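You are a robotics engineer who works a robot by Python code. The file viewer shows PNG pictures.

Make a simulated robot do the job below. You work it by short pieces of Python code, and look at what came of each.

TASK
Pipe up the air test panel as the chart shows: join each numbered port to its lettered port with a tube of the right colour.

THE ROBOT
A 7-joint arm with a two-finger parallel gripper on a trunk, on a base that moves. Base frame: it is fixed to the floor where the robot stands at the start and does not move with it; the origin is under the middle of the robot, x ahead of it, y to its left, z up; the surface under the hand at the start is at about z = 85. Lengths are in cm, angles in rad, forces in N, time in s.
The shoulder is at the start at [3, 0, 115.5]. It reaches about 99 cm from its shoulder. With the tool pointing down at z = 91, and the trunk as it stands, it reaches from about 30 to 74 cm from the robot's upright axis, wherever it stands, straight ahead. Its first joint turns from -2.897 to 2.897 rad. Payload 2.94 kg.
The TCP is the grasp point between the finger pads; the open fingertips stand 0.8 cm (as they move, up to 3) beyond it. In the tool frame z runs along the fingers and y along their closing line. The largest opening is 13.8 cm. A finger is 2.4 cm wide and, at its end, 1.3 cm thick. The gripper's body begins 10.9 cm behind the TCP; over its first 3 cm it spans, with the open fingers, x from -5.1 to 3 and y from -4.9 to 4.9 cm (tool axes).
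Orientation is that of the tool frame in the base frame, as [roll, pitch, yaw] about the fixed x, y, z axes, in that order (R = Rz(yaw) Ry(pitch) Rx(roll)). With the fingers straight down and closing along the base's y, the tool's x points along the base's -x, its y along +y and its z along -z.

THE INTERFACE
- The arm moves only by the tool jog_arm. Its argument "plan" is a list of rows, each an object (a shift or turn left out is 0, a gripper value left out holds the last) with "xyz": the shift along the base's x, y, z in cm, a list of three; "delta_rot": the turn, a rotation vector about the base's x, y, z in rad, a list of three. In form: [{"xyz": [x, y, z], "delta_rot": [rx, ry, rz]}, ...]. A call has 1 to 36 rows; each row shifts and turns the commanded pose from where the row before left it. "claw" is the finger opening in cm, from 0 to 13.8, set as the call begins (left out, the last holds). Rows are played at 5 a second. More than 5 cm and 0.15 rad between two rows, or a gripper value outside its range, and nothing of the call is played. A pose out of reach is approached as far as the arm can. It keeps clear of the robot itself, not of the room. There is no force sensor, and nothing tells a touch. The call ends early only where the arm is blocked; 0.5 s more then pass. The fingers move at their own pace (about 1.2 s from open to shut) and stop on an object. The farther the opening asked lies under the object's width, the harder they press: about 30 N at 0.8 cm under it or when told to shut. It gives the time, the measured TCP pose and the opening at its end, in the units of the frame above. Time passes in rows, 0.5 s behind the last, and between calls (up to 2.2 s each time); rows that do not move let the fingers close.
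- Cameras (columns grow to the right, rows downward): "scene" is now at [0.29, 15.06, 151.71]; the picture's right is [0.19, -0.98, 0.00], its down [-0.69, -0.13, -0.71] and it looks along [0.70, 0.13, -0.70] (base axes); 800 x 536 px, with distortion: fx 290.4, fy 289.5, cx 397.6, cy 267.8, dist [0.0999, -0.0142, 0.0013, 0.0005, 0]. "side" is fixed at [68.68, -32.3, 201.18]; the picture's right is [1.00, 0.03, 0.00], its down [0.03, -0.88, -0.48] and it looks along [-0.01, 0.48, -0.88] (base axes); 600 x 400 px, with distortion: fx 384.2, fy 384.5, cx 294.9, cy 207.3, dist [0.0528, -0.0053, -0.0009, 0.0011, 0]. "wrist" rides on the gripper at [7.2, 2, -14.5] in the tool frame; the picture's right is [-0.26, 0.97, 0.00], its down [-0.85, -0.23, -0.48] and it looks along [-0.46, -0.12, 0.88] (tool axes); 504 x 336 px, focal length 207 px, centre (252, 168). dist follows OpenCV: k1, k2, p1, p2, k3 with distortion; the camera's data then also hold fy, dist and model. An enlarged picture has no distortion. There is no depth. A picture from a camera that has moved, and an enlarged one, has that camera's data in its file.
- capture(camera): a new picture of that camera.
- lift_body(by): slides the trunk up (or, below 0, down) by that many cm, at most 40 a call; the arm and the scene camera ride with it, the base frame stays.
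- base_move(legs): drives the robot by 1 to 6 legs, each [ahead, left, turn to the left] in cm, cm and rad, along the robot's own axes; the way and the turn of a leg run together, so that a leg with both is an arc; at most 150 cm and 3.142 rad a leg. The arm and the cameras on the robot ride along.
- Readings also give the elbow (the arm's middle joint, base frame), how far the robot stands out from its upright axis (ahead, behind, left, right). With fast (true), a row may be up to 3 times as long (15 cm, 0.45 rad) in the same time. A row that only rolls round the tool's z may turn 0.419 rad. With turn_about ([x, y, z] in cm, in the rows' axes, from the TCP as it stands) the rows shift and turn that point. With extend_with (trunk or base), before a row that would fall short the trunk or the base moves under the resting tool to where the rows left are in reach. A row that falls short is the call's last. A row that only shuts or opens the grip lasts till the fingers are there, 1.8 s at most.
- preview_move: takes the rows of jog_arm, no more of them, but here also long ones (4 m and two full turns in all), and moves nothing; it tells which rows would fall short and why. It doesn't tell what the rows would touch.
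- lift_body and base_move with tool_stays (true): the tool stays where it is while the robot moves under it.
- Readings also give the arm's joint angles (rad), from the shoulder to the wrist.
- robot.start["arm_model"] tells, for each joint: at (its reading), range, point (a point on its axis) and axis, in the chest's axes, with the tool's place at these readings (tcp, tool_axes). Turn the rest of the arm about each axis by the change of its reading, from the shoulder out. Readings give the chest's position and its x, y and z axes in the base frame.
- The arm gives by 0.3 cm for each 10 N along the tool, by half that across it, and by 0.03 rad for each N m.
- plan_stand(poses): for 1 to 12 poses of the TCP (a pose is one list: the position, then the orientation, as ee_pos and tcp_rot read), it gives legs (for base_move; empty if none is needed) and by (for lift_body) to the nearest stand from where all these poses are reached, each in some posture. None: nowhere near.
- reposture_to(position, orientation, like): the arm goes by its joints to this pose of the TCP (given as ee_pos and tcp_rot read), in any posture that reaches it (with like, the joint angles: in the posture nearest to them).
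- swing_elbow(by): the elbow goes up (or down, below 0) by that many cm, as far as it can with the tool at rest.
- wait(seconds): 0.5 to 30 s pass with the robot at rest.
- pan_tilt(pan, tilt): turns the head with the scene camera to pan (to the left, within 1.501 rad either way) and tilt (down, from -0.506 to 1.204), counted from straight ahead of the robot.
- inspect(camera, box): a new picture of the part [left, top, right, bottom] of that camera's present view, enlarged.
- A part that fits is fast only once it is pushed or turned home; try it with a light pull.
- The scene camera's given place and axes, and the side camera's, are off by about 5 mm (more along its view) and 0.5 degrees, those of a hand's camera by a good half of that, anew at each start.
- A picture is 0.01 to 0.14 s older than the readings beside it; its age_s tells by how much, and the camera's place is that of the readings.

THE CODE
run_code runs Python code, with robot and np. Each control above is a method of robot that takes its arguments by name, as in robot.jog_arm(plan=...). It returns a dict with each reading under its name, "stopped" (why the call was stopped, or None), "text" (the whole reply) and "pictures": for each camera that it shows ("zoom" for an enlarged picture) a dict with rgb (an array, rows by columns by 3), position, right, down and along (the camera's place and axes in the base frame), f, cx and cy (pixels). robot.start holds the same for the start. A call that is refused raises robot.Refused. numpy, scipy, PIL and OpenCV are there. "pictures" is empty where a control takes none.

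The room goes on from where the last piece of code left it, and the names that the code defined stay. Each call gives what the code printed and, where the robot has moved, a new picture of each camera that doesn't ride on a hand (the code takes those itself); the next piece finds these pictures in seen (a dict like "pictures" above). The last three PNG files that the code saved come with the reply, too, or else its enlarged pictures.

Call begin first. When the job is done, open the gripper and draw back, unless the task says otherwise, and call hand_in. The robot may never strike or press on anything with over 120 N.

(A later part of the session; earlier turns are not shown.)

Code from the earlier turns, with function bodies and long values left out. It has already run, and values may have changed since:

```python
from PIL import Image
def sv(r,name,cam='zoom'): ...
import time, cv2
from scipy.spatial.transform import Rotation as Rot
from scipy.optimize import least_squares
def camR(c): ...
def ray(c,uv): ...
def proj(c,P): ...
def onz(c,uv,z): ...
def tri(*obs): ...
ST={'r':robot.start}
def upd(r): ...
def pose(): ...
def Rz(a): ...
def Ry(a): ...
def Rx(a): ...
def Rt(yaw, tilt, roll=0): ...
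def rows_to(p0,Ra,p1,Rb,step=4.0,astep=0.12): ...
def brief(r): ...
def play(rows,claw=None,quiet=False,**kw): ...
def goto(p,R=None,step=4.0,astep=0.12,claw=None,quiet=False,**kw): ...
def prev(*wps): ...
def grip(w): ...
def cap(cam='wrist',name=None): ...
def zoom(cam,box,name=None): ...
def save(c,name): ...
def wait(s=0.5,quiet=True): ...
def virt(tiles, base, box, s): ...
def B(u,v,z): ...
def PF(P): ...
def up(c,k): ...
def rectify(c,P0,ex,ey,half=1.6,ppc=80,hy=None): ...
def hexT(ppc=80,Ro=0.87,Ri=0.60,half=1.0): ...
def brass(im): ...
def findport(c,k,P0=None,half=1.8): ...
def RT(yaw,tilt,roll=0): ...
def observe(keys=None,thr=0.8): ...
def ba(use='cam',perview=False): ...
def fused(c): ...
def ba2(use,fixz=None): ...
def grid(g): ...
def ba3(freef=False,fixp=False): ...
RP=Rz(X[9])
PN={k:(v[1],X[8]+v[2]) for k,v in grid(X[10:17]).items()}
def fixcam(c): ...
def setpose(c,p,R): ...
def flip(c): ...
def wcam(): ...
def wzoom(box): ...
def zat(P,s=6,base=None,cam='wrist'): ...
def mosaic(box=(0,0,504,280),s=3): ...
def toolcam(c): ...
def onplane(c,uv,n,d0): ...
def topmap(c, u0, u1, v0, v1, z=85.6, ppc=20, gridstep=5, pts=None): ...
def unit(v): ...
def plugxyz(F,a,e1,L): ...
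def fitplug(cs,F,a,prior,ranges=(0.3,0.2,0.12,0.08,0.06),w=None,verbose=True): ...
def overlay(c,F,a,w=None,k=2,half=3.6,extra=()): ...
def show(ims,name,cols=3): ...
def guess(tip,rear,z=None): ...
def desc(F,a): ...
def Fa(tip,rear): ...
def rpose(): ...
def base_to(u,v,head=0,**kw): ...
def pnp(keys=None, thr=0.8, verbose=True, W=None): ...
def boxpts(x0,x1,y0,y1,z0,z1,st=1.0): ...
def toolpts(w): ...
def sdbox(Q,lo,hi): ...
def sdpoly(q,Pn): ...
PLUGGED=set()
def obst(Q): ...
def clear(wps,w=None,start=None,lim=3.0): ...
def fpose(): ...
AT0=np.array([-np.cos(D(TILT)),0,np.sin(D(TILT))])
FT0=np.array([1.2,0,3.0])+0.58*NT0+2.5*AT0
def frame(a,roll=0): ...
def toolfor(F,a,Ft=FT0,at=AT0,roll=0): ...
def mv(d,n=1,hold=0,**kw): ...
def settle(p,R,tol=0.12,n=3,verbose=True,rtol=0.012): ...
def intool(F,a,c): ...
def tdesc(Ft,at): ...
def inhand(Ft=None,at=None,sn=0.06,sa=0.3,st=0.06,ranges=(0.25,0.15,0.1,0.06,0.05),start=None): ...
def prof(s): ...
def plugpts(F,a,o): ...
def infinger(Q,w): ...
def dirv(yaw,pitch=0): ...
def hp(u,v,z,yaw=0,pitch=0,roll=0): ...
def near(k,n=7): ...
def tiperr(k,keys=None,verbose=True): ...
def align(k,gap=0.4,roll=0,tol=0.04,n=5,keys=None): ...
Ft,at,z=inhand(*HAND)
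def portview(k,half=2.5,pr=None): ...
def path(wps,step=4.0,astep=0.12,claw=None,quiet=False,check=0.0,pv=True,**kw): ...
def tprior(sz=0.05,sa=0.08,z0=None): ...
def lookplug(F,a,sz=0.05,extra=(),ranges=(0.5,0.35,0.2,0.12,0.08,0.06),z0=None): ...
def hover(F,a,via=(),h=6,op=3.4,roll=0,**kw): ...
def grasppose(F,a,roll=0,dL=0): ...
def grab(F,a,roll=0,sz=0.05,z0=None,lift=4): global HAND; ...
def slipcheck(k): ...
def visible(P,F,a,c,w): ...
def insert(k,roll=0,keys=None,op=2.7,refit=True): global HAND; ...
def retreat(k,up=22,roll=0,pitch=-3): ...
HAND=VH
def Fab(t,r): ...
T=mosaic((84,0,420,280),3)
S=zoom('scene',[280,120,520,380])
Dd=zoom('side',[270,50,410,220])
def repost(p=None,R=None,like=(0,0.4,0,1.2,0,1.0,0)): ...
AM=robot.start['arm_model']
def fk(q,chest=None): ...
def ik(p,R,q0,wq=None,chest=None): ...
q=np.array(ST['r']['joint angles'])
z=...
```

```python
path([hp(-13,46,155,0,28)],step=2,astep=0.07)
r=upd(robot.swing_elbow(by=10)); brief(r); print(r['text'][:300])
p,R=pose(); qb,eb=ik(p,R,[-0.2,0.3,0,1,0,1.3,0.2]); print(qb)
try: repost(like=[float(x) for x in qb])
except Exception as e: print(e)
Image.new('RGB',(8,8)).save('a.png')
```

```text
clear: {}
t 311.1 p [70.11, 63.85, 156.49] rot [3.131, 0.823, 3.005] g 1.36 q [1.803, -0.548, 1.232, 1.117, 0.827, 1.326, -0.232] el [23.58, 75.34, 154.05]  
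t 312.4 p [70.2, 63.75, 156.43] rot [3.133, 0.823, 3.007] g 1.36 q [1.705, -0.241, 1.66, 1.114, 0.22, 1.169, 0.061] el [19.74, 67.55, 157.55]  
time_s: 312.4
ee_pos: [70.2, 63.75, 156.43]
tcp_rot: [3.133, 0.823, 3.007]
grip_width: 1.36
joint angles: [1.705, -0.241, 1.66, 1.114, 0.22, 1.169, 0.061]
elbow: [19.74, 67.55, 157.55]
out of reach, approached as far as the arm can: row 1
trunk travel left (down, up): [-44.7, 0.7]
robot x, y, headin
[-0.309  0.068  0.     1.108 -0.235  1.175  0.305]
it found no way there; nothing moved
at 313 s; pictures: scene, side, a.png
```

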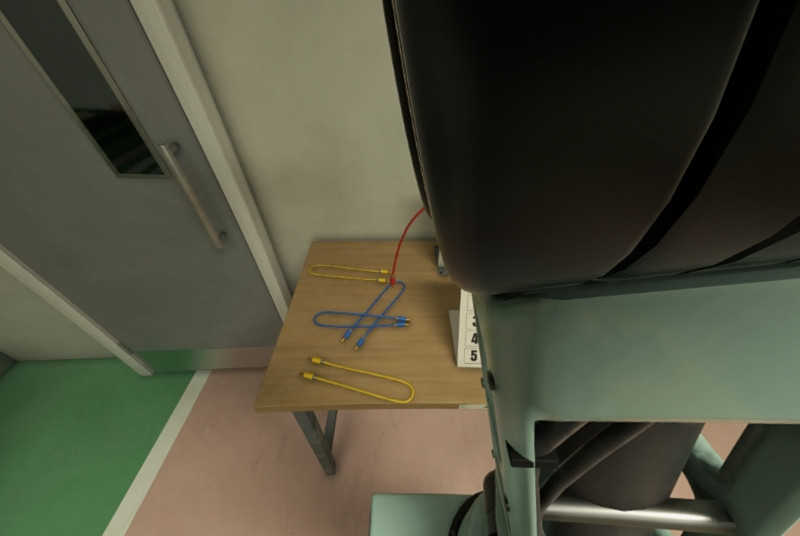

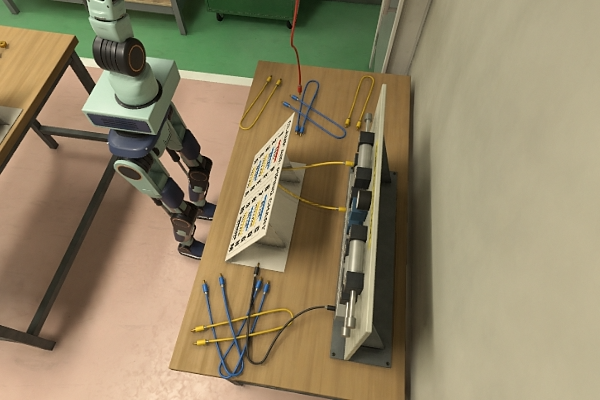

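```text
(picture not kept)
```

```python
base_to(-75,48)
done=False
for u,v,z,pi in [(-12,45,155,28),(-8,45,152,28),(-12,40,158,28),(-5,42,150,28),(-8,48,148,20),(-3,45,148,28),(-15,45,148,10)]:
    p,R=hp(u,v,z,0,pi); qb,eb=ik(p,R,[0,0.3,0,1,0,1.3,0.]); print((u,v,z),qb.round(2),round(eb,2))
    try: repost(p,R,like=[float(x) for x in qb]); done=True; break
    except Exception as e: print(e)
Image.new('RGB',(8,8)).save('a.png')
```

```text
t 314.9 p [71.79, 76.16, 156.51] rot [-3.141, 0.825, 3.012] g 1.36 q [1.707, -0.244, 1.658, 1.112, 0.222, 1.171, 0.056] el [21.33, 80.21, 157.72]  
base at [-74.931  47.92 ] -0.8192549962652542
(-12, 45, 155) [ 0.06  0.05 -0.    1.13  0.06  1.13 -0.07] 0.0
it found no way there; nothing moved
(-8, 45, 152) [ 0.05  0.13 -0.    1.13  0.05  1.06 -0.07] 0.0
it found no way there; nothing moved
(-12, 40, 158) [ 0.2   0.13 -0.    0.93  0.16  1.26 -0.19] 0.0
it found no way there; nothing moved
(-5, 42, 150) [ 0.12  0.21 -0.    1.09  0.11  1.02 -0.14] 0.0
it found no way there; nothing moved
(-8, 48, 148) [-0.02  0.21  0.    1.05 -0.01  1.19  0.01] 0.0
it found no way there; nothing moved
(-3, 45, 148) [ 0.05  0.25 -0.    1.1   0.05  0.97 -0.06] 0.0
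it found no way there; nothing moved
(-15, 45, 148) [ 0.05  0.18 -0.    1.    0.03  1.45 -0.06] 0.0
it found no way there; nothing moved
at 316 s; pictures: scene, side, a.png
```

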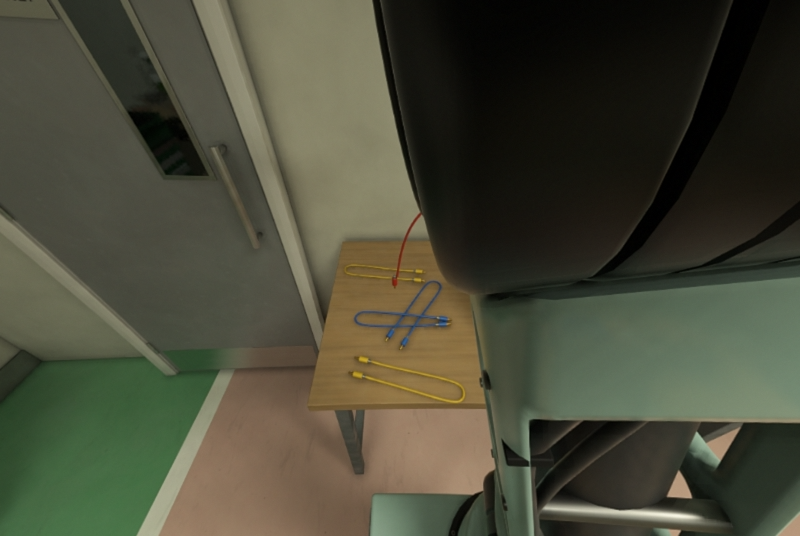

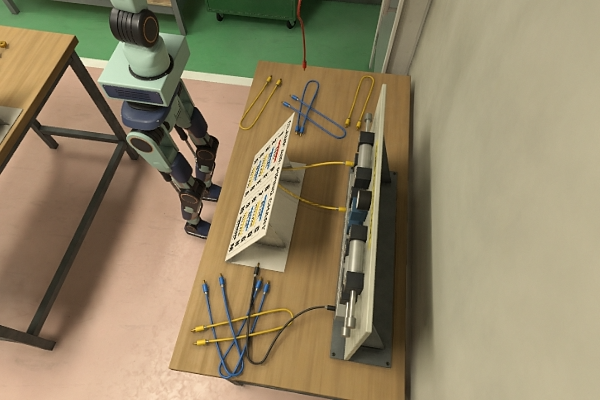

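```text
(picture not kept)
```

```python
path([hp(-13,42,155,0,28)],step=2,astep=0.07)
base_to(-75,58)
path([hp(-14,42,155,-20,28)],step=2,astep=0.07)
r=upd(robot.swing_elbow(by=10)); brief(r)
p,R=pose(); qb,eb=ik(p,R,[0.3,0.3,0,1,0,1.3,0.]); print(qb.round(2))
try: repost(p,R,like=[float(x) for x in qb])
except Exception as e: print(e)
Image.new('RGB',(8,8)).save('a.png')
```

```text
clear: {}
t 320.8 p [69.88, 60.0, 156.35] rot [3.14, 0.825, 3.012] g 1.36 q [2.039, -0.124, 1.714, 1.164, 0.36, 1.162, -0.284] el [21.28, 74.63, 158.38]  
t 322.8 p [71.07, 69.96, 156.13] rot [3.137, 0.826, 3.008] g 1.36 q [2.035, -0.124, 1.712, 1.164, 0.358, 1.161, -0.283] el [22.4, 84.11, 158.03]  
base at [-74.879  57.852] -0.911630492372824
clear: {}
t 324.6 p [69.37, 60.75, 156.53] rot [3.137, 0.823, 2.657] g 1.36 q [2.217, -0.253, 1.637, 1.112, 0.374, 1.18, -0.113] el [25.67, 86.27, 157.32]  
t 325.7 p [69.36, 60.76, 156.53] rot [3.137, 0.823, 2.657] g 1.36 q [2.3, -0.159, 1.876, 1.112, 0.178, 1.152, -0.012] el [24.13, 84.07, 158.12]  
[ 0.2   0.07  0.    1.11 -0.11  1.15  0.14]
it found no way there; nothing moved
at 326 s; pictures: scene, side, a.png
```

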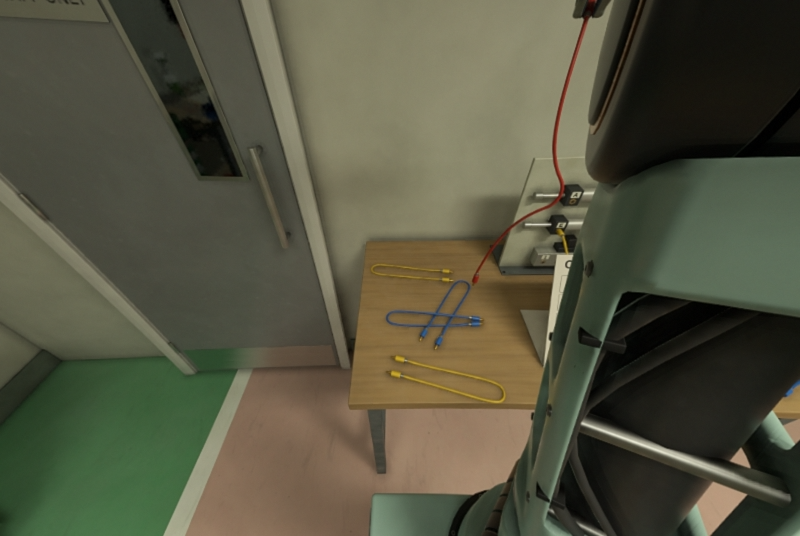

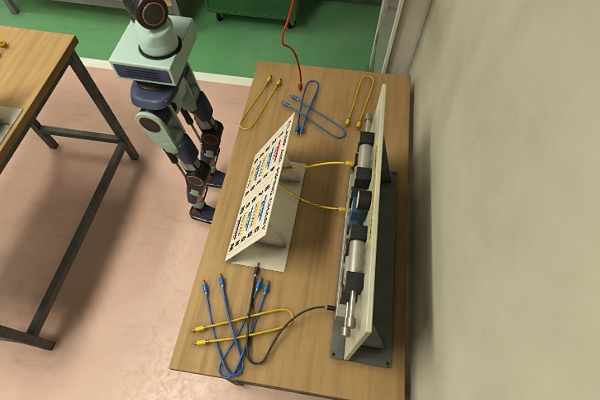

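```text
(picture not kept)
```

```python
def repost_step(dq1,p=None,R=None):
    q=np.array(ST['r']['joint angles'])
    if p is None: p,R=pose()
    q0=q.copy(); q0[0]+=dq1; q0[2]+=dq1
    qb,eb=ik(p,R,q0,np.array([1,0,0,0,0,0,0.])); print('want',qb.round(2),round(eb,2))
    try: repost(p,R,like=[float(x) for x in qb]); return True
    except Exception as e: print(e); return False
repost_step(0.0); repost_step(-0.4)
Image.new('RGB',(8,8)).save('a.png')
```

```text
want [ 2.3  -0.16  1.87  1.11  0.18  1.16 -0.01] 0.0
t 329.2 p [69.33, 60.68, 156.63] rot [3.137, 0.823, 2.657] g 1.36 q [2.278, -0.185, 1.812, 1.105, 0.232, 1.162, -0.04] el [24.45, 84.56, 157.98]  
want [ 2.22 -0.29  1.57  1.1   0.46  1.2  -0.16] 0.01
t 330.6 p [69.5, 60.68, 156.73] rot [3.135, 0.822, 2.657] g 1.36 q [2.231, -0.288, 1.592, 1.103, 0.447, 1.197, -0.152] el [26.81, 86.73, 157.13]
at 331 s; pictures: scene, side, a.png
```

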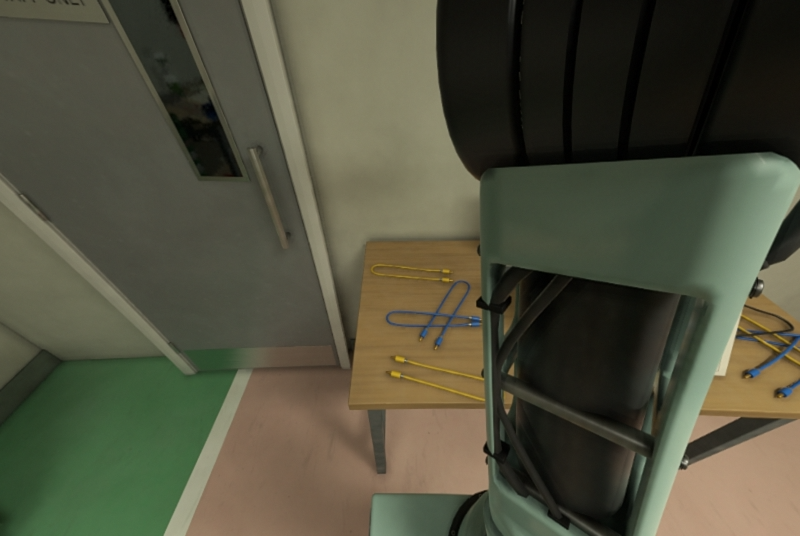

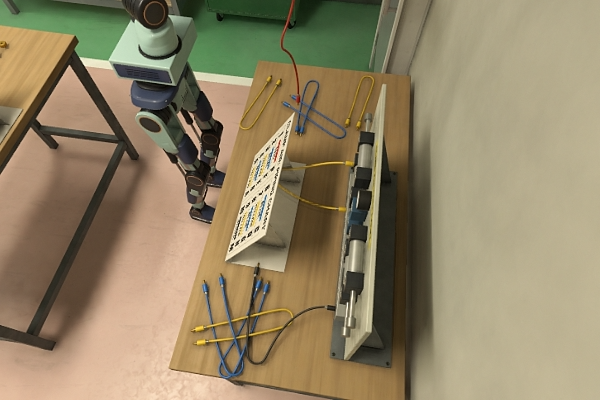

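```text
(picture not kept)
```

```python
def toq(q):
    p,R,_=fk(q); print('to',np.round(q,2),PF(p).round(1))
    try: repost(p,R,like=[float(x) for x in q]); return True
    except Exception as e: print(e); return False
for q1,q2 in [(2.1,-0.1),(1.8,0.0),(1.4,0.02),(1.0,0.04),(0.6,0.06),(0.2,0.1)]:
    if not toq([q1,q2,q1-0.22,1.08,0,1.15,0.05]): break
Image.new('RGB',(8,8)).save('a.png')
```

```text
to [ 2.1  -0.1   1.88  1.08  0.    1.15  0.05] [-17.3  48.4 159.7]
t 334.2 p [69.97, 66.16, 159.71] rot [-3.061, 0.883, 2.817] g 1.36 q [2.042, -0.133, 1.761, 1.075, 0.079, 1.154, 0.01] el [22.65, 84.63, 158.3]  
to [1.8  0.   1.58 1.08 0.   1.15 0.05] [-19.3  45.1 161.4]
t 335.4 p [67.54, 63.09, 161.43] rot [3.072, 0.909, 2.696] g 1.36 q [1.913, -0.007, 1.679, 1.08, 0.019, 1.152, 0.04] el [20.11, 81.4, 158.68]  
to [1.4  0.02 1.18 1.08 0.   1.15 0.05] [-19.2  44.4 161. ]
t 337.0 p [67.57, 62.42, 160.97] rot [3.055, 0.905, 2.684] g 1.36 q [1.529, 0.012, 1.3, 1.087, 0.009, 1.145, 0.044] el [20.08, 80.82, 158.63]  
to [1.   0.04 0.78 1.08 0.   1.15 0.05] [-18.5  43.9 159.8]
t 338.7 p [68.18, 61.78, 159.9] rot [3.03, 0.878, 2.669] g 1.36 q [1.068, 0.038, 0.843, 1.087, 0.009, 1.145, 0.044] el [20.66, 79.77, 158.79]  
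to [0.6  0.06 0.38 1.08 0.   1.15 0.05] [-17.5  43.9 158.4]
t 340.3 p [69.24, 61.8, 158.5] rot [3.047, 0.851, 2.682] g 1.36 q [0.761, 0.063, 0.555, 1.08, -0.016, 1.15, 0.058] el [21.67, 79.26, 158.4]  
to [ 0.2   0.1  -0.02  1.08  0.    1.15  0.05] [-15.7  44.4 156. ]
t 342.2 p [71.04, 61.71, 155.91] rot [3.09, 0.814, 2.711] g 1.36 q [0.195, 0.099, -0.024, 1.079, 0.0, 1.148, 0.051] el [23.59, 79.75, 158.09]
at 342 s; pictures: scene, side, a.png
```

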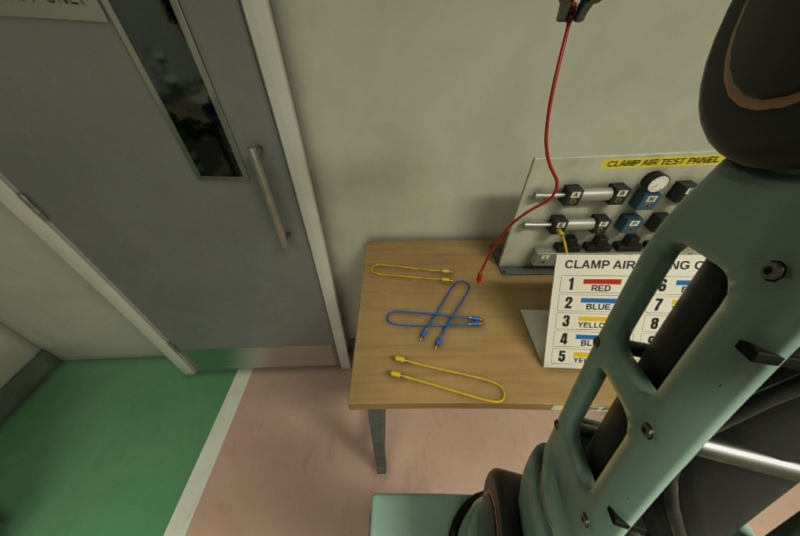

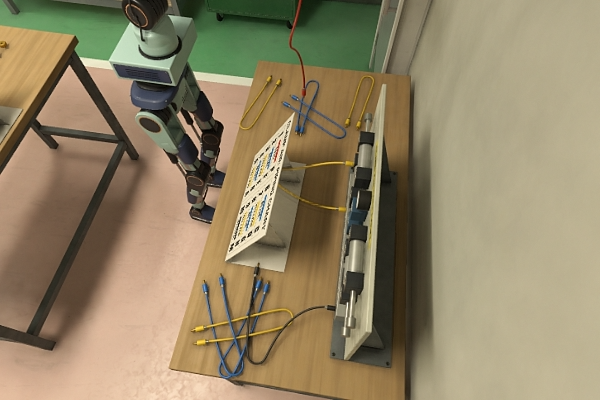

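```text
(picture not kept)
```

```python
def armcheck(wps):
    q=np.array(ST['r']['joint angles']); out=[]; q2=9; dm=9
    for p,R in wps:
        qq=q.copy(); qq[0]-=qq[2]; qq[2]=0
        qn,e=ik(p,R,qq); q2=min(q2,qn[1])
        q,e=ik(p,R,q); _,_,J=fk(q); seg=J[3]+(J[5]-J[3])*np.linspace(0.2,1,12)[:,None]
        dm=min(dm,obst(PF(seg))['chart'].min()-4.6)
    return q2,dm
_path=path
def path(wps,*a,**kw):
    wps=[(np.array(p,float),R) for p,R in wps]
    if kw.get('check',0) is not None:
        q2,dm=armcheck(wps)
        if dm<3 or q2<0.25: print('arm: min q2 %.2f forearm-chart %.1f'%(q2,dm))
        if q2<kw.pop('q2min',0.12) or dm<0.3: raise RuntimeError('arm check')
    kw.pop('q2min',None)
    return _path(wps,*a,**kw)
path([hp(-3,48,148,0,28)],step=2,astep=0.07,quiet=True)
base_to(-75,43)
path([hp(2,40,142,0,30),hp(2,40,138.3,0,30)],step=2,astep=0.07,quiet=True); wait(2)
o=[zoom('side',[290,90,390,190])['rgb']]
path([hp(2,34.5,135,0,30),hp(-2,31,130,0,25)],step=1,astep=0.05,quiet=True); o.append(zoom('side',[290,90,390,190])['rgb'])
path([hp(-7,31,121,0,12)],step=1,astep=0.05,quiet=True); o.append(zoom('side',[290,90,390,190])['rgb'])
path([hp(-4,31,110,0,0,-15),hp(-3,30,98,0,0,-38),hp(-2.6,24,93,0,0,-38)],step=1.5,astep=0.06); o.append(zoom('side',[290,90,390,190])['rgb'])
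show([i[:,100:500] for i in o],'b.png',4); save(flip(wcam()),'a.png')
```

```text
clear: {}
t 346.6 p [79.06, 50.81, 149.38] rot [3.139, 0.822, 3.017] g 1.36 q [0.215, 0.281, 0.045, 1.052, 0.148, 1.002, -0.211] el [27.7, 63.22, 155.92]  
base at [-74.873  43.212] -0.47244136726821484
clear: {}
clear: {}
clear: {}
clear: {}
t 363.6 p [79.01, 42.24, 95.13] rot [-2.451, 0.262, -3.053] g 1.36 q [-0.302, 1.065, -0.504, 1.429, -0.548, 0.438, 0.457] el [47.59, 71.63, 137.49]
at 364 s; pictures: scene, side, b.png, a.png
```

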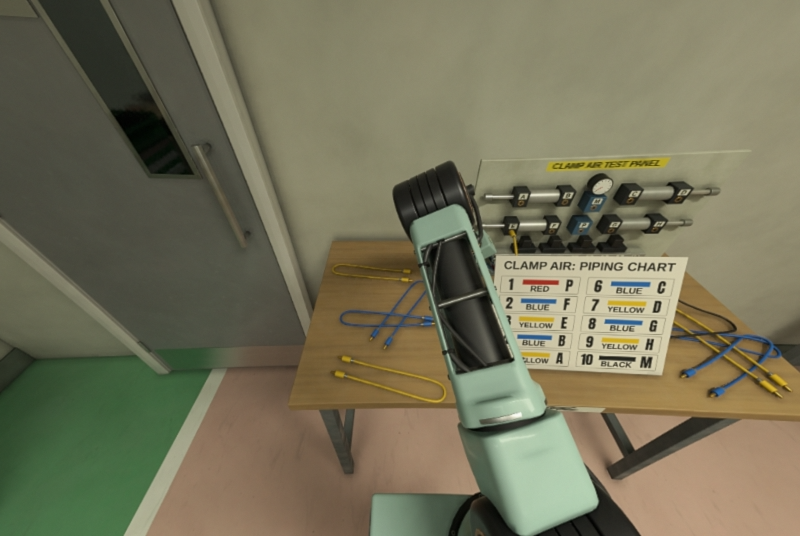

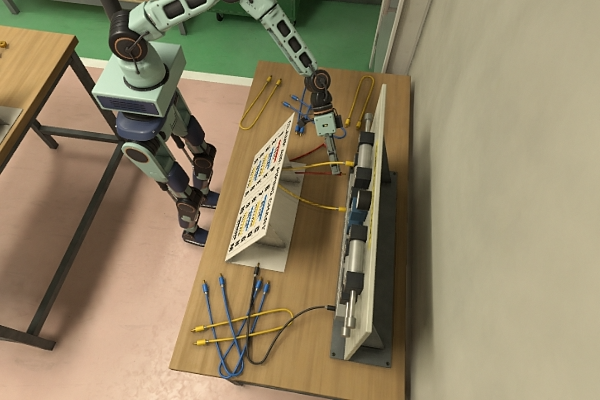

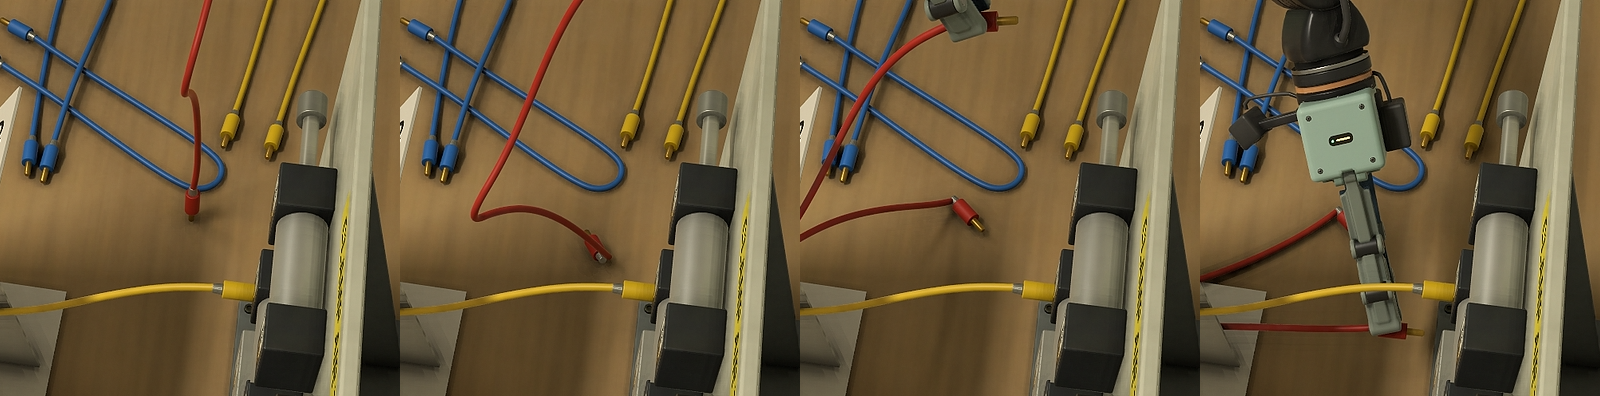

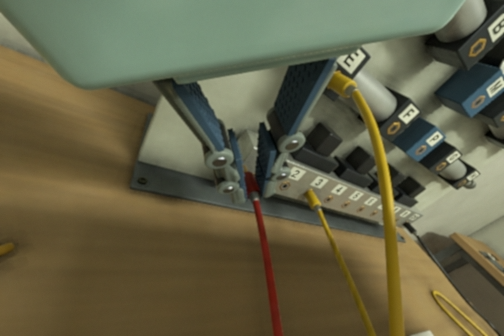

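```python
path([hp(-2.3,*PN['1'],roll=-38)],step=1,quiet=True)
insert('1',roll=-38,keys=['2','4','5','6','7','F','P','B','M'])
v,z=PN['1']
path([hp(-1.0,v+2,z+2.6,roll=-38),hp(-3,v+9,z+8,0,0,-38),hp(-6,v+18,z+20,0,0,-20)],step=1.5,quiet=True,check=None)
path([(B(-16,48,118),RT(0,-5))],claw=13.8,quiet=True); wait(0.5)
T=mosaic((0,0,504,280),3); topmap(T,-36,8,14,80,ppc=15).save('b.png')
```

```text
clear: {}
fit n 50 med err 0.012 out 0 sd [0.036 0.012 0.066 0.008 0.008]
Ft [-1.48  0.01  3.48] tilt 17.0 yaw 0.4 tip [-2.82  0.02  3.89]
  tip-port uvz [-0.75   0.113 -0.021] yaw 1.0 pitch 2.0 n 5
  tip-port uvz [-0.328  0.022  0.049] yaw 0.1 pitch 0.0 n 5
  tip-port uvz [-0.337  0.032  0.051] yaw 0.1 pitch 0.1 n 5
  tip-port uvz [-0.435 -0.072  0.062] yaw 0.1 pitch 0.1 n 5
  tip-port uvz [-0.34  -0.055 -0.102] yaw 0.1 pitch 0.1 n 5
  tip-port uvz [-0.342 -0.019  0.017] yaw 0.1 pitch 0.1 n 5
pnp ['4', '5', '6', '7', 'P'] d(uvz) [ 0.128 -0.011 -0.111] mrad [ 0.2 -0.6  0.1] rms 0.22
  tip-port uvz [-0.343 -0.014  0.018] yaw 0.1 pitch 0.1 n 5
  tip-port uvz [ 0.114  0.    -0.077] yaw 0.1 pitch 0.1 n 5
   lag 0.19 slip -0.01
Traceback (most recent call last):
  File "code64", line 2, in <module>
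    insert('1',roll=-38,keys=['2','4','5','6','7','F','P','B','M'])
    ~~~~~~^^^^^^^^^^^^^^^^^^^^^^^^^^^^^^^^^^^^^^^^^^^^^^^^^^^^^^^^^
  File "code44", line 21, in insert
    if e[0]+sl<0.13 or abs(sl)>0.1: mv((-0.7,0,0),2,1); show(o,'a.png'); raise RuntimeError('did not enter')
                                                                         ^^^^^^^^^^^^^^^^^^^^^^^^^^^^^^^^^^^
RuntimeError: did not enter
at 371 s; pictures: scene, side, a.png
```

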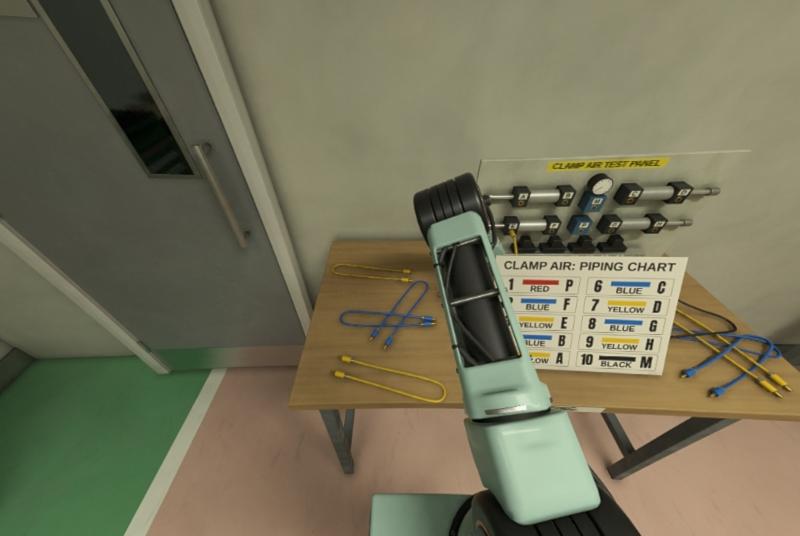

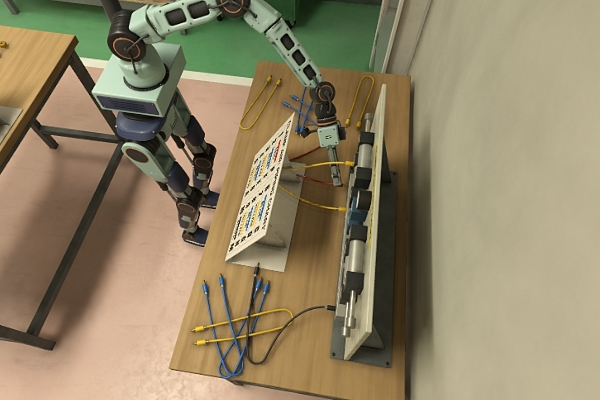

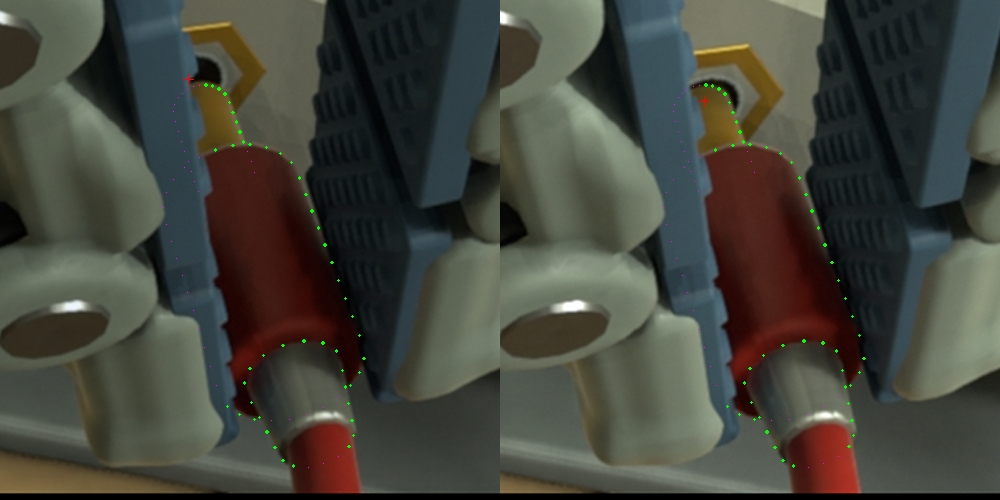

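```python
def findport_masked(k,p,R,half=1.35,z=None):
    if z is None:
        W=wcam(); z=zat(W['p']+W['R']@(HAND[0]+1.0*HAND[1]),6,W)
    setpose(z,p,R); P0=B(0,*PN[k]); ex=-RP[:,1]; ey=np.array([0,0,-1.]); im=rectify(z,P0,ex,ey,half); n=im.shape[0]
    g=np.linspace(-half,half,n)[::4]; gx,gy=np.meshgrid(g,g); P=(P0+gx[...,None]*ex+gy[...,None]*ey).reshape(-1,3)
    d=z['position']-P; d/=np.linalg.norm(d,axis=1)[:,None]; Q=P[:,None]+np.arange(0,12,0.08)[None,:,None]*d[:,None]; Q=(Q-p)@R
    s=(Q-HAND[0])@HAND[1]; r=np.linalg.norm(Q-HAND[0]-s[...,None]*HAND[1],axis=2)
    hid=((r<prof(s)+0.03)&(prof(s)>0)).any(1)|infinger(Q,1.3).any(1)
    m=cv2.resize((~hid).reshape(gx.shape).astype(np.uint8),(n,n),interpolation=cv2.INTER_NEAREST); m=cv2.erode(m,np.ones((7,7),np.uint8)).astype(np.float32)
    f=im.astype(np.float32); fb=brass(im); T=hexT(); h=T.shape[0]; best=[]
    def cc_(a,b): return cv2.matchTemplate(a.astype(np.float32),b.astype(np.float32),cv2.TM_CCORR)
    one=np.ones_like(T); N=cc_(m,one); sT=cc_(m,T); sTT=cc_(m,T*T); sF=cc_(m*fb,one); sFF=cc_(m*fb*fb,one); sFT=cc_(m*fb,T)
    c=(sFT-sF*sT/N)/np.sqrt((sFF-sF**2/N)*(sTT-sT**2/N)+1e-9); j,i=np.unravel_index(c.argmax(),c.shape)
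    dx=(i-(c.shape[1]-1)/2)/80; dy=(j-(c.shape[0]-1)/2)/80
    vis=im.copy(); vis[m==0]//=3; cv2.circle(vis,(int(n//2+dx*80),int(n//2+dy*80)),27,(0,255,0),1); cv2.drawMarker(vis,(n//2,n//2),(255,0,0),0,10)
    return np.array([0,-dx,-dy]),float(c.max()),vis
K1=['2','4','5','6','7','F','P','B','M']
e,p,R=tiperr('1',K1); off,sc,vis=findport_masked('1',p,R); print(off,sc)
Image.fromarray(cv2.resize(vis,None,fx=2,fy=2)).save('a.png')
```

```text
pnp ['4', '5', '6', '7', 'P'] d(uvz) [-0.012 -0.014 -0.029] mrad [-0.1 -0.4  0.3] rms 0.26
  tip-port uvz [-0.478  0.014 -0.094] yaw 0.1 pitch 0.1 n 5
[ 0.     0.013 -0.013] 0.9817331433296204
at 371 s; pictures: a.png
```

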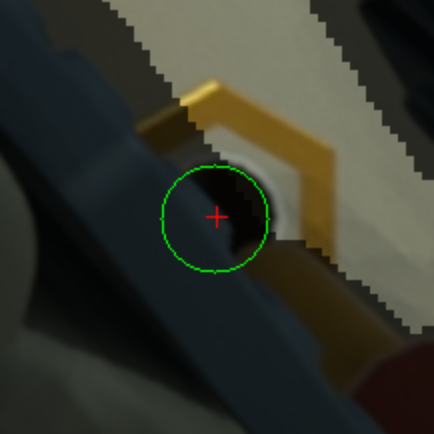

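```python
def inhand(Ft=None,at=None,sn=0.05,sa=0.2,st=0.08,ranges=(0.25,0.15,0.1,0.06,0.05),start=None):
    Ft=FT0 if Ft is None else Ft; at=AT0 if at is None else at
    nt=np.cross(at,[0,1,0]); C=Ft-1.65*at
    W=wcam(); z=toolcam(zat(W['p']+W['R']@(Ft-0.9*at),6,W)); z['w']=1.4
    pr=lambda F,a: np.array([F[1]/0.04,a[1]/0.01,(F-1.65*a-C)@nt/sn,(F-Ft)@at/sa,(a@nt)/st])
    F,a=fitplug([z],*(start or (Ft,at)),pr,ranges); print(tdesc(F,a),'tip',(F+1.4*a).round(2)); return F,a,z
def tiperr(k,keys=None,verbose=True,pr=True):
    p,R,n=pnp(keys or near(k),verbose=verbose); F=p+R@HAND[0]; a=R@HAND[1]
    e=PF(F+1.4*a)-np.array([0,*PN[k]]); aa=RP.T@a
    if pr: print('  tip',e.round(2),'y%.1f p%.1f'%(np.rad2deg(aa[1]),np.rad2deg(aa[2])),'n',n,end='')
    return e,p,R
def insert(k,roll=0,keys=None,op=2.7,refit=True,bias=(0,0)):
    global HAND
    o=[]; bias=np.array([0,*bias])
    if refit:
        Ft,at,z=inhand(*ST['prior'],start=HAND); HAND=(Ft,at)
    keys=keys or near(k,9)
    pt,Rg=hp(-1.4-0.4,*PN[k],roll=roll)
    for i in range(7):
        e,p,R=tiperr(k,keys,False,False); rv=Rot.from_matrix(Rg@R.T).as_rotvec(); e=e-bias
        if np.hypot(e[1],e[2])<0.055 and -0.5<e[0]<-0.15 and np.linalg.norm(rv)<0.02: break
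        if np.linalg.norm(rv)>0.02: play(rows_to(p,R,pt,Rg,1,0.05)+[{'xyz':[0,0,0]}],quiet=True)
        else: mv(-(e+[0.3,0,0])*(0.9 if np.linalg.norm(e+[0.3,0,0])>0.25 else 0.6),1,1)
    e,p,R=tiperr(k,keys,False); off,sc,vis=findport_masked(k,p,R); print(' tries',i,'port seen at',off.round(2),round(sc,2)); o.append(portview(k,pr=(p,R))); e=e-bias
    if np.hypot(e[1],e[2])>0.1 or e[0]>-0.1 or (sc>0.85 and np.linalg.norm(off)>0.1): show(o+[vis],'a.png'); raise RuntimeError('not aligned')
    cmd=e[0]
    for i in range(5):
        d=0.3; lat=-0.6*e*[0,1,1] if e[0]<0.15 else np.zeros(3)
        mv(np.array([d,0,0])+lat,2,1); cmd+=d; e,p,R=tiperr(k,keys,False); e=e-bias; print('   lag %.2f'%(cmd-e[0]))
        if e[0]>0.28 or cmd-e[0]>0.42: break
    sl=slipcheck(k); o.append(portview(k,pr=(p,R)))
    if e[0]+sl<0.22 or abs(sl)>0.12: print('slip',sl); mv((-0.4-cmd,0,0),2,1); show(o,'a.png'); raise RuntimeError('did not enter')
    for d in (1.1-cmd,0.45,0.35,0.2,0.15,0.1):
        mv((d,0,0),2,1); cmd+=d; e,p,R=tiperr(k,keys,False); sl=slipcheck(k); print('   lag %.2f slip %.2f'%(cmd-e[0],sl))
        if abs(sl)>0.15: show(o+[portview(k,pr=(p,R))],'a.png'); raise RuntimeError('slipped')
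        if e[0]+sl>1.33 and cmd-e[0]>0.5: break
    if e[0]+sl<1.33: show(o+[portview(k,pr=(p,R))],'a.png'); raise RuntimeError('not home')
    home=e[0]; mv((home-cmd-0.17,0,0),2,1); e,p,R=tiperr(k,keys,False); print('   pull test: moved %.2f'%(e[0]-home))
    mv((0.2,0,0),1,1)
    if e[0]<home-0.09: show(o+[portview(k,pr=(p,R))],'a.png'); raise RuntimeError('came out')
    play([{'xyz':[0,0,0]}],claw=op,quiet=True); PLUGGED.add(k); p,R,n=pnp(keys,verbose=False); o.append(portview(k,pr=(p,R))); show([i[:400,50:450] for i in o],'a.png'); print('PLUGGED',sorted(PLUGGED))
insert('1',roll=-38,keys=K1)
v,z=PN['1']
path([hp(-1.0,v+2,z+2.6,roll=-38),hp(-3,v+9,z+8,0,0,-38),hp(-6,v+18,z+20,0,0,-20)],step=1.5,quiet=True,check=None)
path([(B(-16,48,118),RT(0,-5))],claw=13.8,quiet=True); wait(0.5)
T=mosaic((0,0,504,280),3); topmap(T,-36,8,14,80,ppc=15).save('b.png')
```

```text
fit n 50 med err 0.011 out 1 sd [0.028 0.011 0.053 0.007 0.008]
Ft [-1.43  0.01  3.38] tilt 17.3 yaw 0.2 tip [-2.76  0.01  3.8 ]
  tip [-0.31 -0.04 -0.01] y-0.3 p-0.0 n 5 tries 4 port seen at [ 0. -0. -0.] 0.98
  tip [-0.12 -0.02 -0.02] y-0.3 p0.0 n 5   lag 0.11
  tip [ 0.25 -0.    0.01] y-0.4 p-0.0 n 5   lag 0.04
  tip [ 0.4  -0.01  0.01] y-0.4 p-0.2 n 5   lag 0.19
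  tip [0.75 0.02 0.03] y-0.4 p-0.3 n 5   lag 0.35 slip 0.02
  tip [ 0.9  -0.03 -0.03] y-0.7 p-0.7 n 5   lag 0.65 slip 0.04
  tip [ 1.01 -0.11 -0.09] y-0.9 p-0.8 n 5   lag 0.89 slip 0.05
  tip [ 1.39 -0.08 -0.08] y-0.8 p-0.7 n 5   lag 0.71 slip 0.07
  tip [ 1.4  -0.02  0.  ] y-0.1 p0.1 n 6   pull test: moved 0.01
PLUGGED ['1', '10', '3', 'E']
clear: {}
at 387 s; pictures: scene, side, a.png, b.png
```

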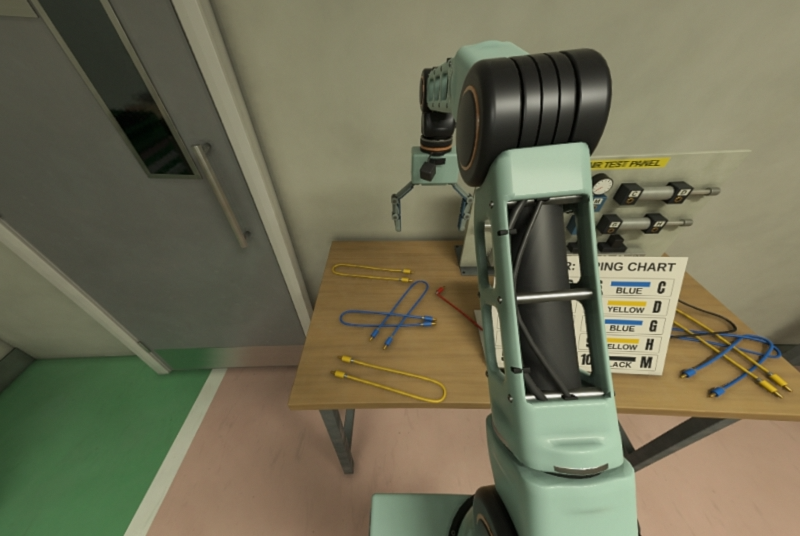

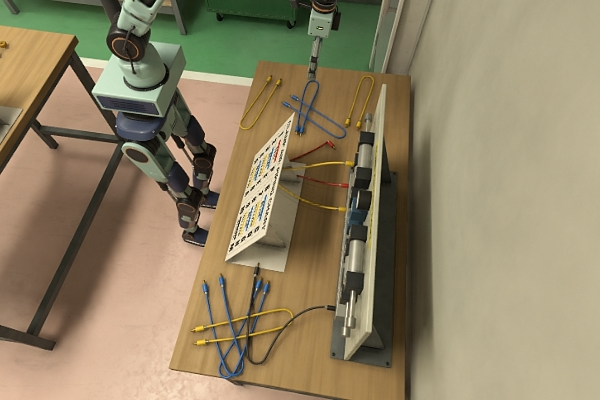

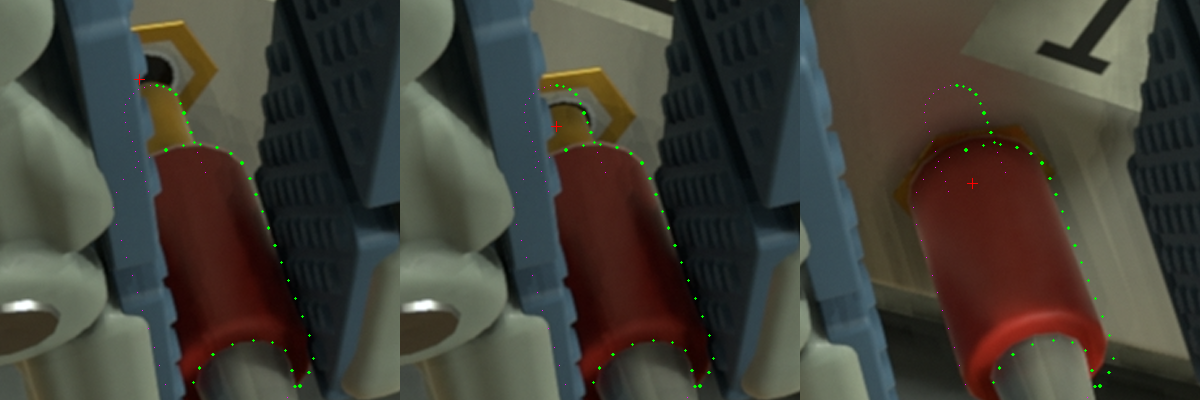

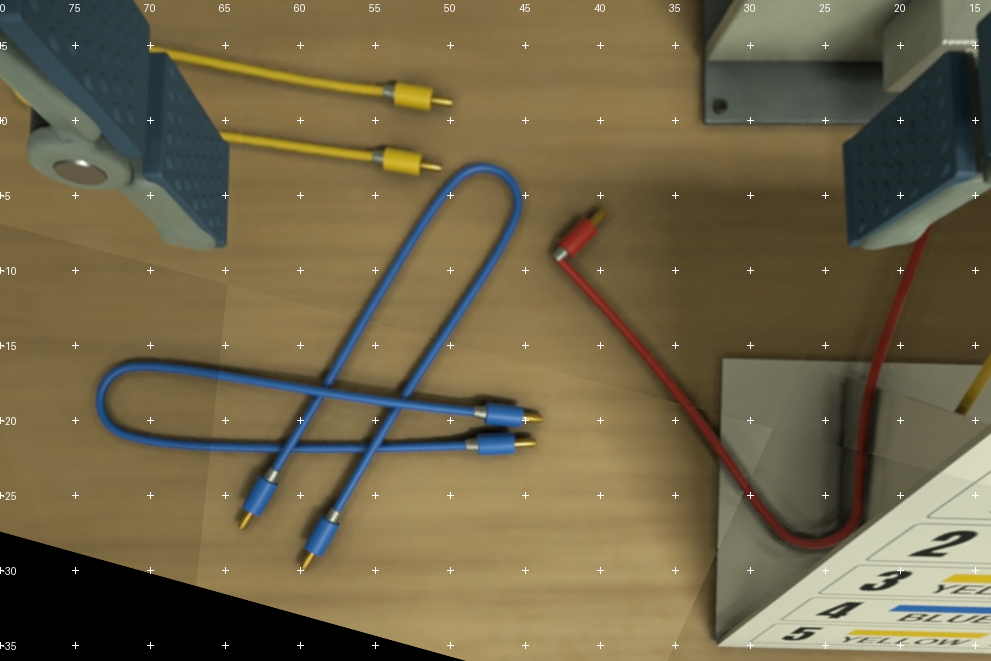

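```python
base_to(-75,52)
F,a=Fa((-29.9,59.8),(-26.1,57.5)); F,a,z=lookplug(F,a)
F,a,z=hover(F,a,via=[(B(-22,56,116),RT(75,5))],op=3.2)
grab(F,a,lift=3)
path([hp(-29,59,96,150),hp(-26,59,104,140,5)],step=1.5,quiet=True)
save(zoom('side',[250,55,390,165]),'b.png')
```

```text
t 388.7 p [72.3, 74.79, 117.77] rot [-3.137, -0.093, 3.019] g 13.8 q [-0.138, 0.627, -0.072, 1.185, 0.045, 1.426, 0.059] el [39.84, 76.4, 149.75]  
base at [-75.039  52.3  ] -0.4667610391668813
fit n 83 med err 0.006 out 2 sd [0.008 0.005 0.046 0.008 0.013]
   F [-28.58  59.13  85.73] yaw 149.6 pitch -0.2
clear: {}
fit n 77 med err 0.007 out 0 sd [0.025 0.024 0.045 0.005 0.006]
   F [-28.43  59.13  85.71] yaw 149.9 pitch -4.5
fit n 77 med err 0.009 out 2 sd [0.026 0.026 0.043 0.005 0.006]
   F [-28.45  59.13  85.72] yaw 149.8 pitch -4.4
fit n 77 med err 0.008 out 0 sd [0.028 0.028 0.042 0.005 0.005]
   F [-28.43  59.03  85.71] yaw 149.8 pitch -4.6
   before closing Ft [-1.31  0.03  3.31] tilt 20.3 yaw -0.1
   grip 1.44
fit n 50 med err 0.008 out 1 sd [0.028 0.011 0.053 0.007 0.007]
Ft [-1.41  0.01  3.35] tilt 19.6 yaw 0.5 tip [-2.73  0.02  3.82]
clear: {}
at 402 s; pictures: scene, side, a.png, b.png
```

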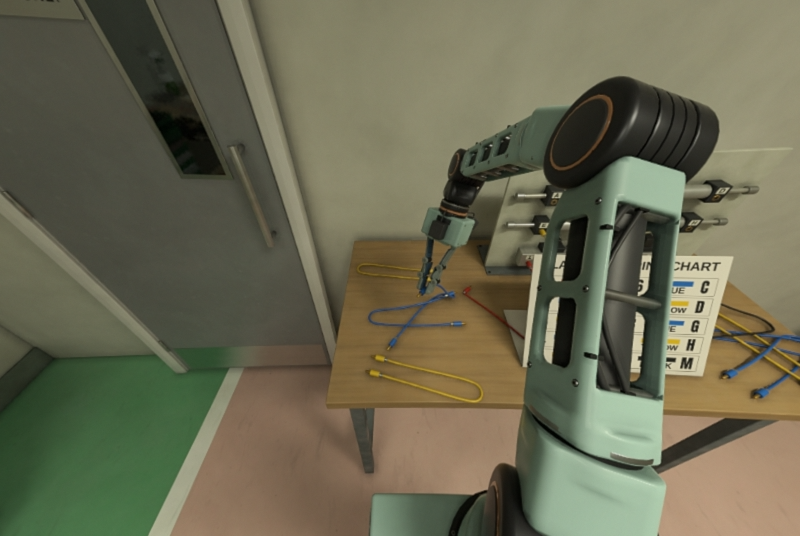

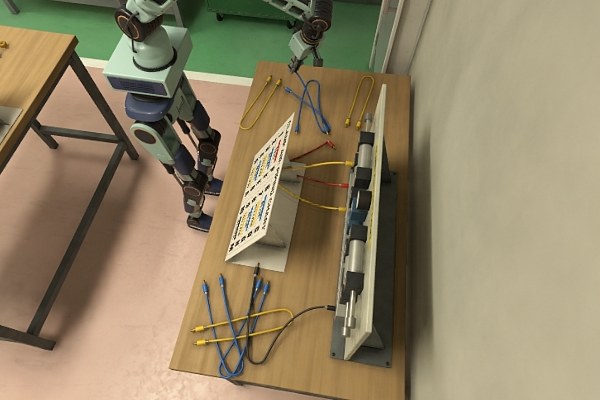

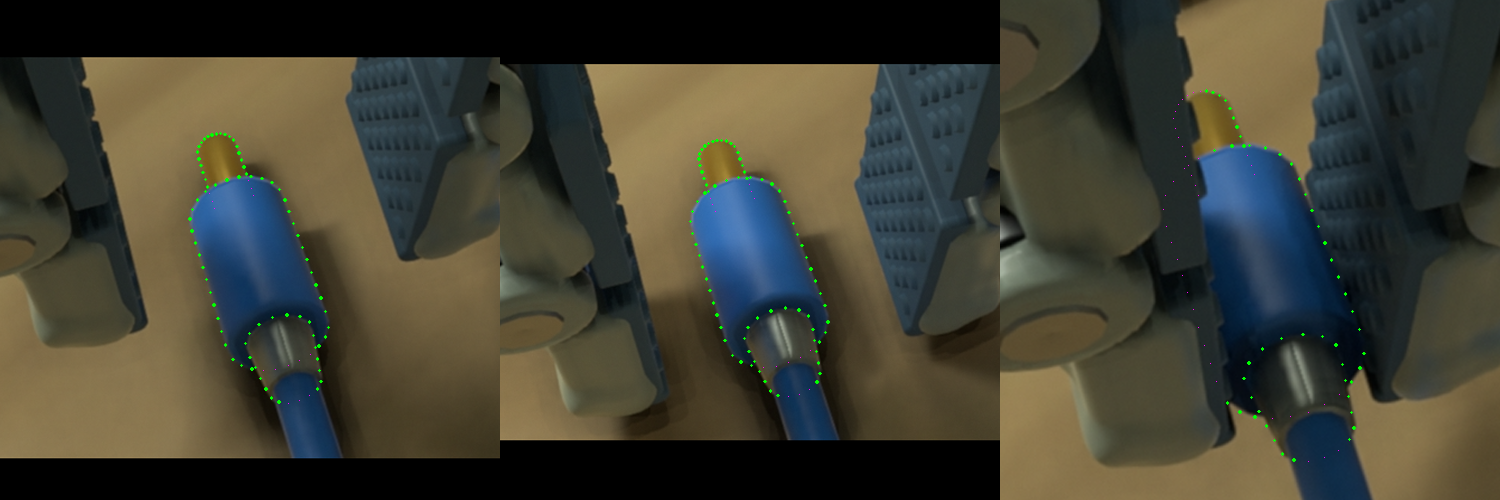

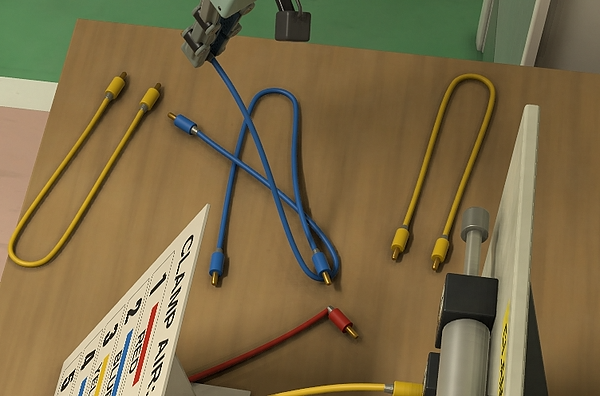

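```python
path([hp(-22,60,114,120,10)],step=1.5,quiet=True); o=[zoom('side',[250,55,390,165])['rgb']]
path([hp(-16,62,126,70,20)],step=1.5,quiet=True); o.append(zoom('side',[250,55,390,165])['rgb'])
path([hp(-10,62,138,20,22)],step=1.5); o.append(zoom('side',[250,55,390,165])['rgb'])
show([i[:,50:500] for i in o],'b.png')
```

```text
clear: {}
clear: {}
arm: min q2 0.10 forearm-chart 9.0
Traceback (most recent call last):
  File "code68", line 3, in <module>
    path([hp(-10,62,138,20,22)],step=1.5); o.append(zoom('side',[250,55,390,165])['rgb'])
    ~~~~^^^^^^^^^^^^^^^^^^^^^^^^^^^^^^^^^
  File "code63", line 15, in path
    if q2<kw.pop('q2min',0.12) or dm<0.3: raise RuntimeError('arm check')
                                          ^^^^^^^^^^^^^^^^^^^^^^^^^^^^^^^
RuntimeError: arm check
at 407 s; pictures: scene, side, 1463_zoom.png, 1466_zoom.png
```

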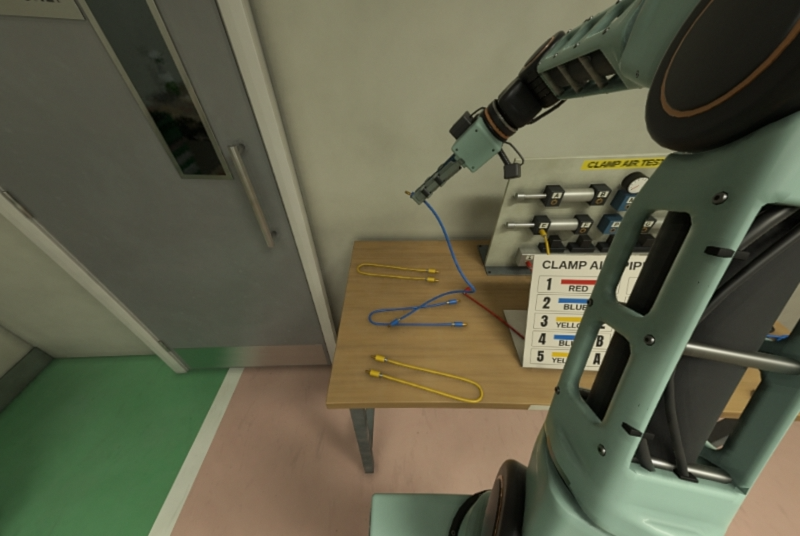

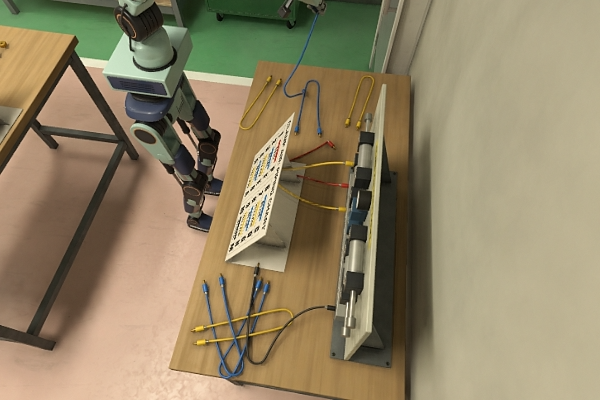

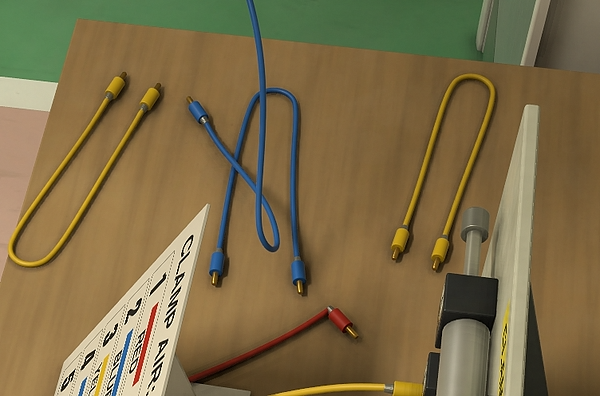

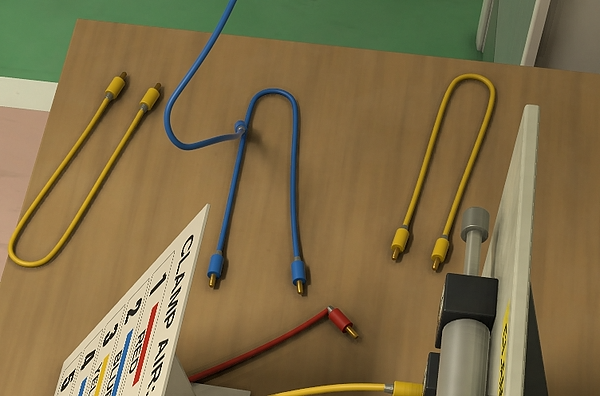

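```python
path([hp(-7,62,138,20,15),hp(-4,54,156,0,24)],step=2,astep=0.07)
base_to(-75,12); wait(1)
path([hp(-2,2,152,0,22),hp(-1,2,138.5,0,22)],step=2,astep=0.07,quiet=True); wait(2)
BX=[280,160,380,280]; o=[zoom('side',BX)['rgb']]
path([hp(-7,4,131,0,18),hp(-9,7,122,0,10)],step=1,astep=0.05,quiet=True); o.append(zoom('side',BX)['rgb'])
path([hp(-8,10,112,0,0,8),hp(-3,13.5,105,0,-4,15),hp(-2.4,15,97,0,-4,15),hp(-2.3,16.1,91.5,0,0,15)],step=1.2,astep=0.06); o.append(zoom('side',BX)['rgb'])
show([i[:,100:500] for i in o],'b.png',4); save(flip(wcam()),'a.png')
```

```text
clear: {}
t 413.6 p [80.78, 70.44, 157.37] rot [3.134, 0.764, 3.012] g 1.44 q [-0.035, 0.618, 0.099, 0.168, -0.113, 1.593, 0.04] el [39.65, 74.7, 149.93]  
t 417.7 p [75.83, 30.71, 157.44] rot [3.136, 0.762, 3.015] g 1.44 q [-0.035, 0.618, 0.098, 0.169, -0.113, 1.593, 0.04] el [35.01, 34.6, 150.08]  
base at [-74.79   11.825] -0.287669782531605
clear: {}
arm: min q2 0.21 forearm-chart 9.0
clear: {}
clear: {'cam-chart': (0.69, 3), 'fing-plugs': (1.91, 3), 'tip-plugs': (1.66, 3), 'fing2-plugs': (1.36, 3)}
t 436.6 p [78.25, 31.86, 94.16] rot [2.864, 0.331, 2.915] g 1.44 q [0.215, 0.946, 0.258, 1.436, 0.159, 0.452, -0.178] el [40.84, 26.79, 140.82]
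at 437 s; pictures: scene, side, b.png, a.png
```

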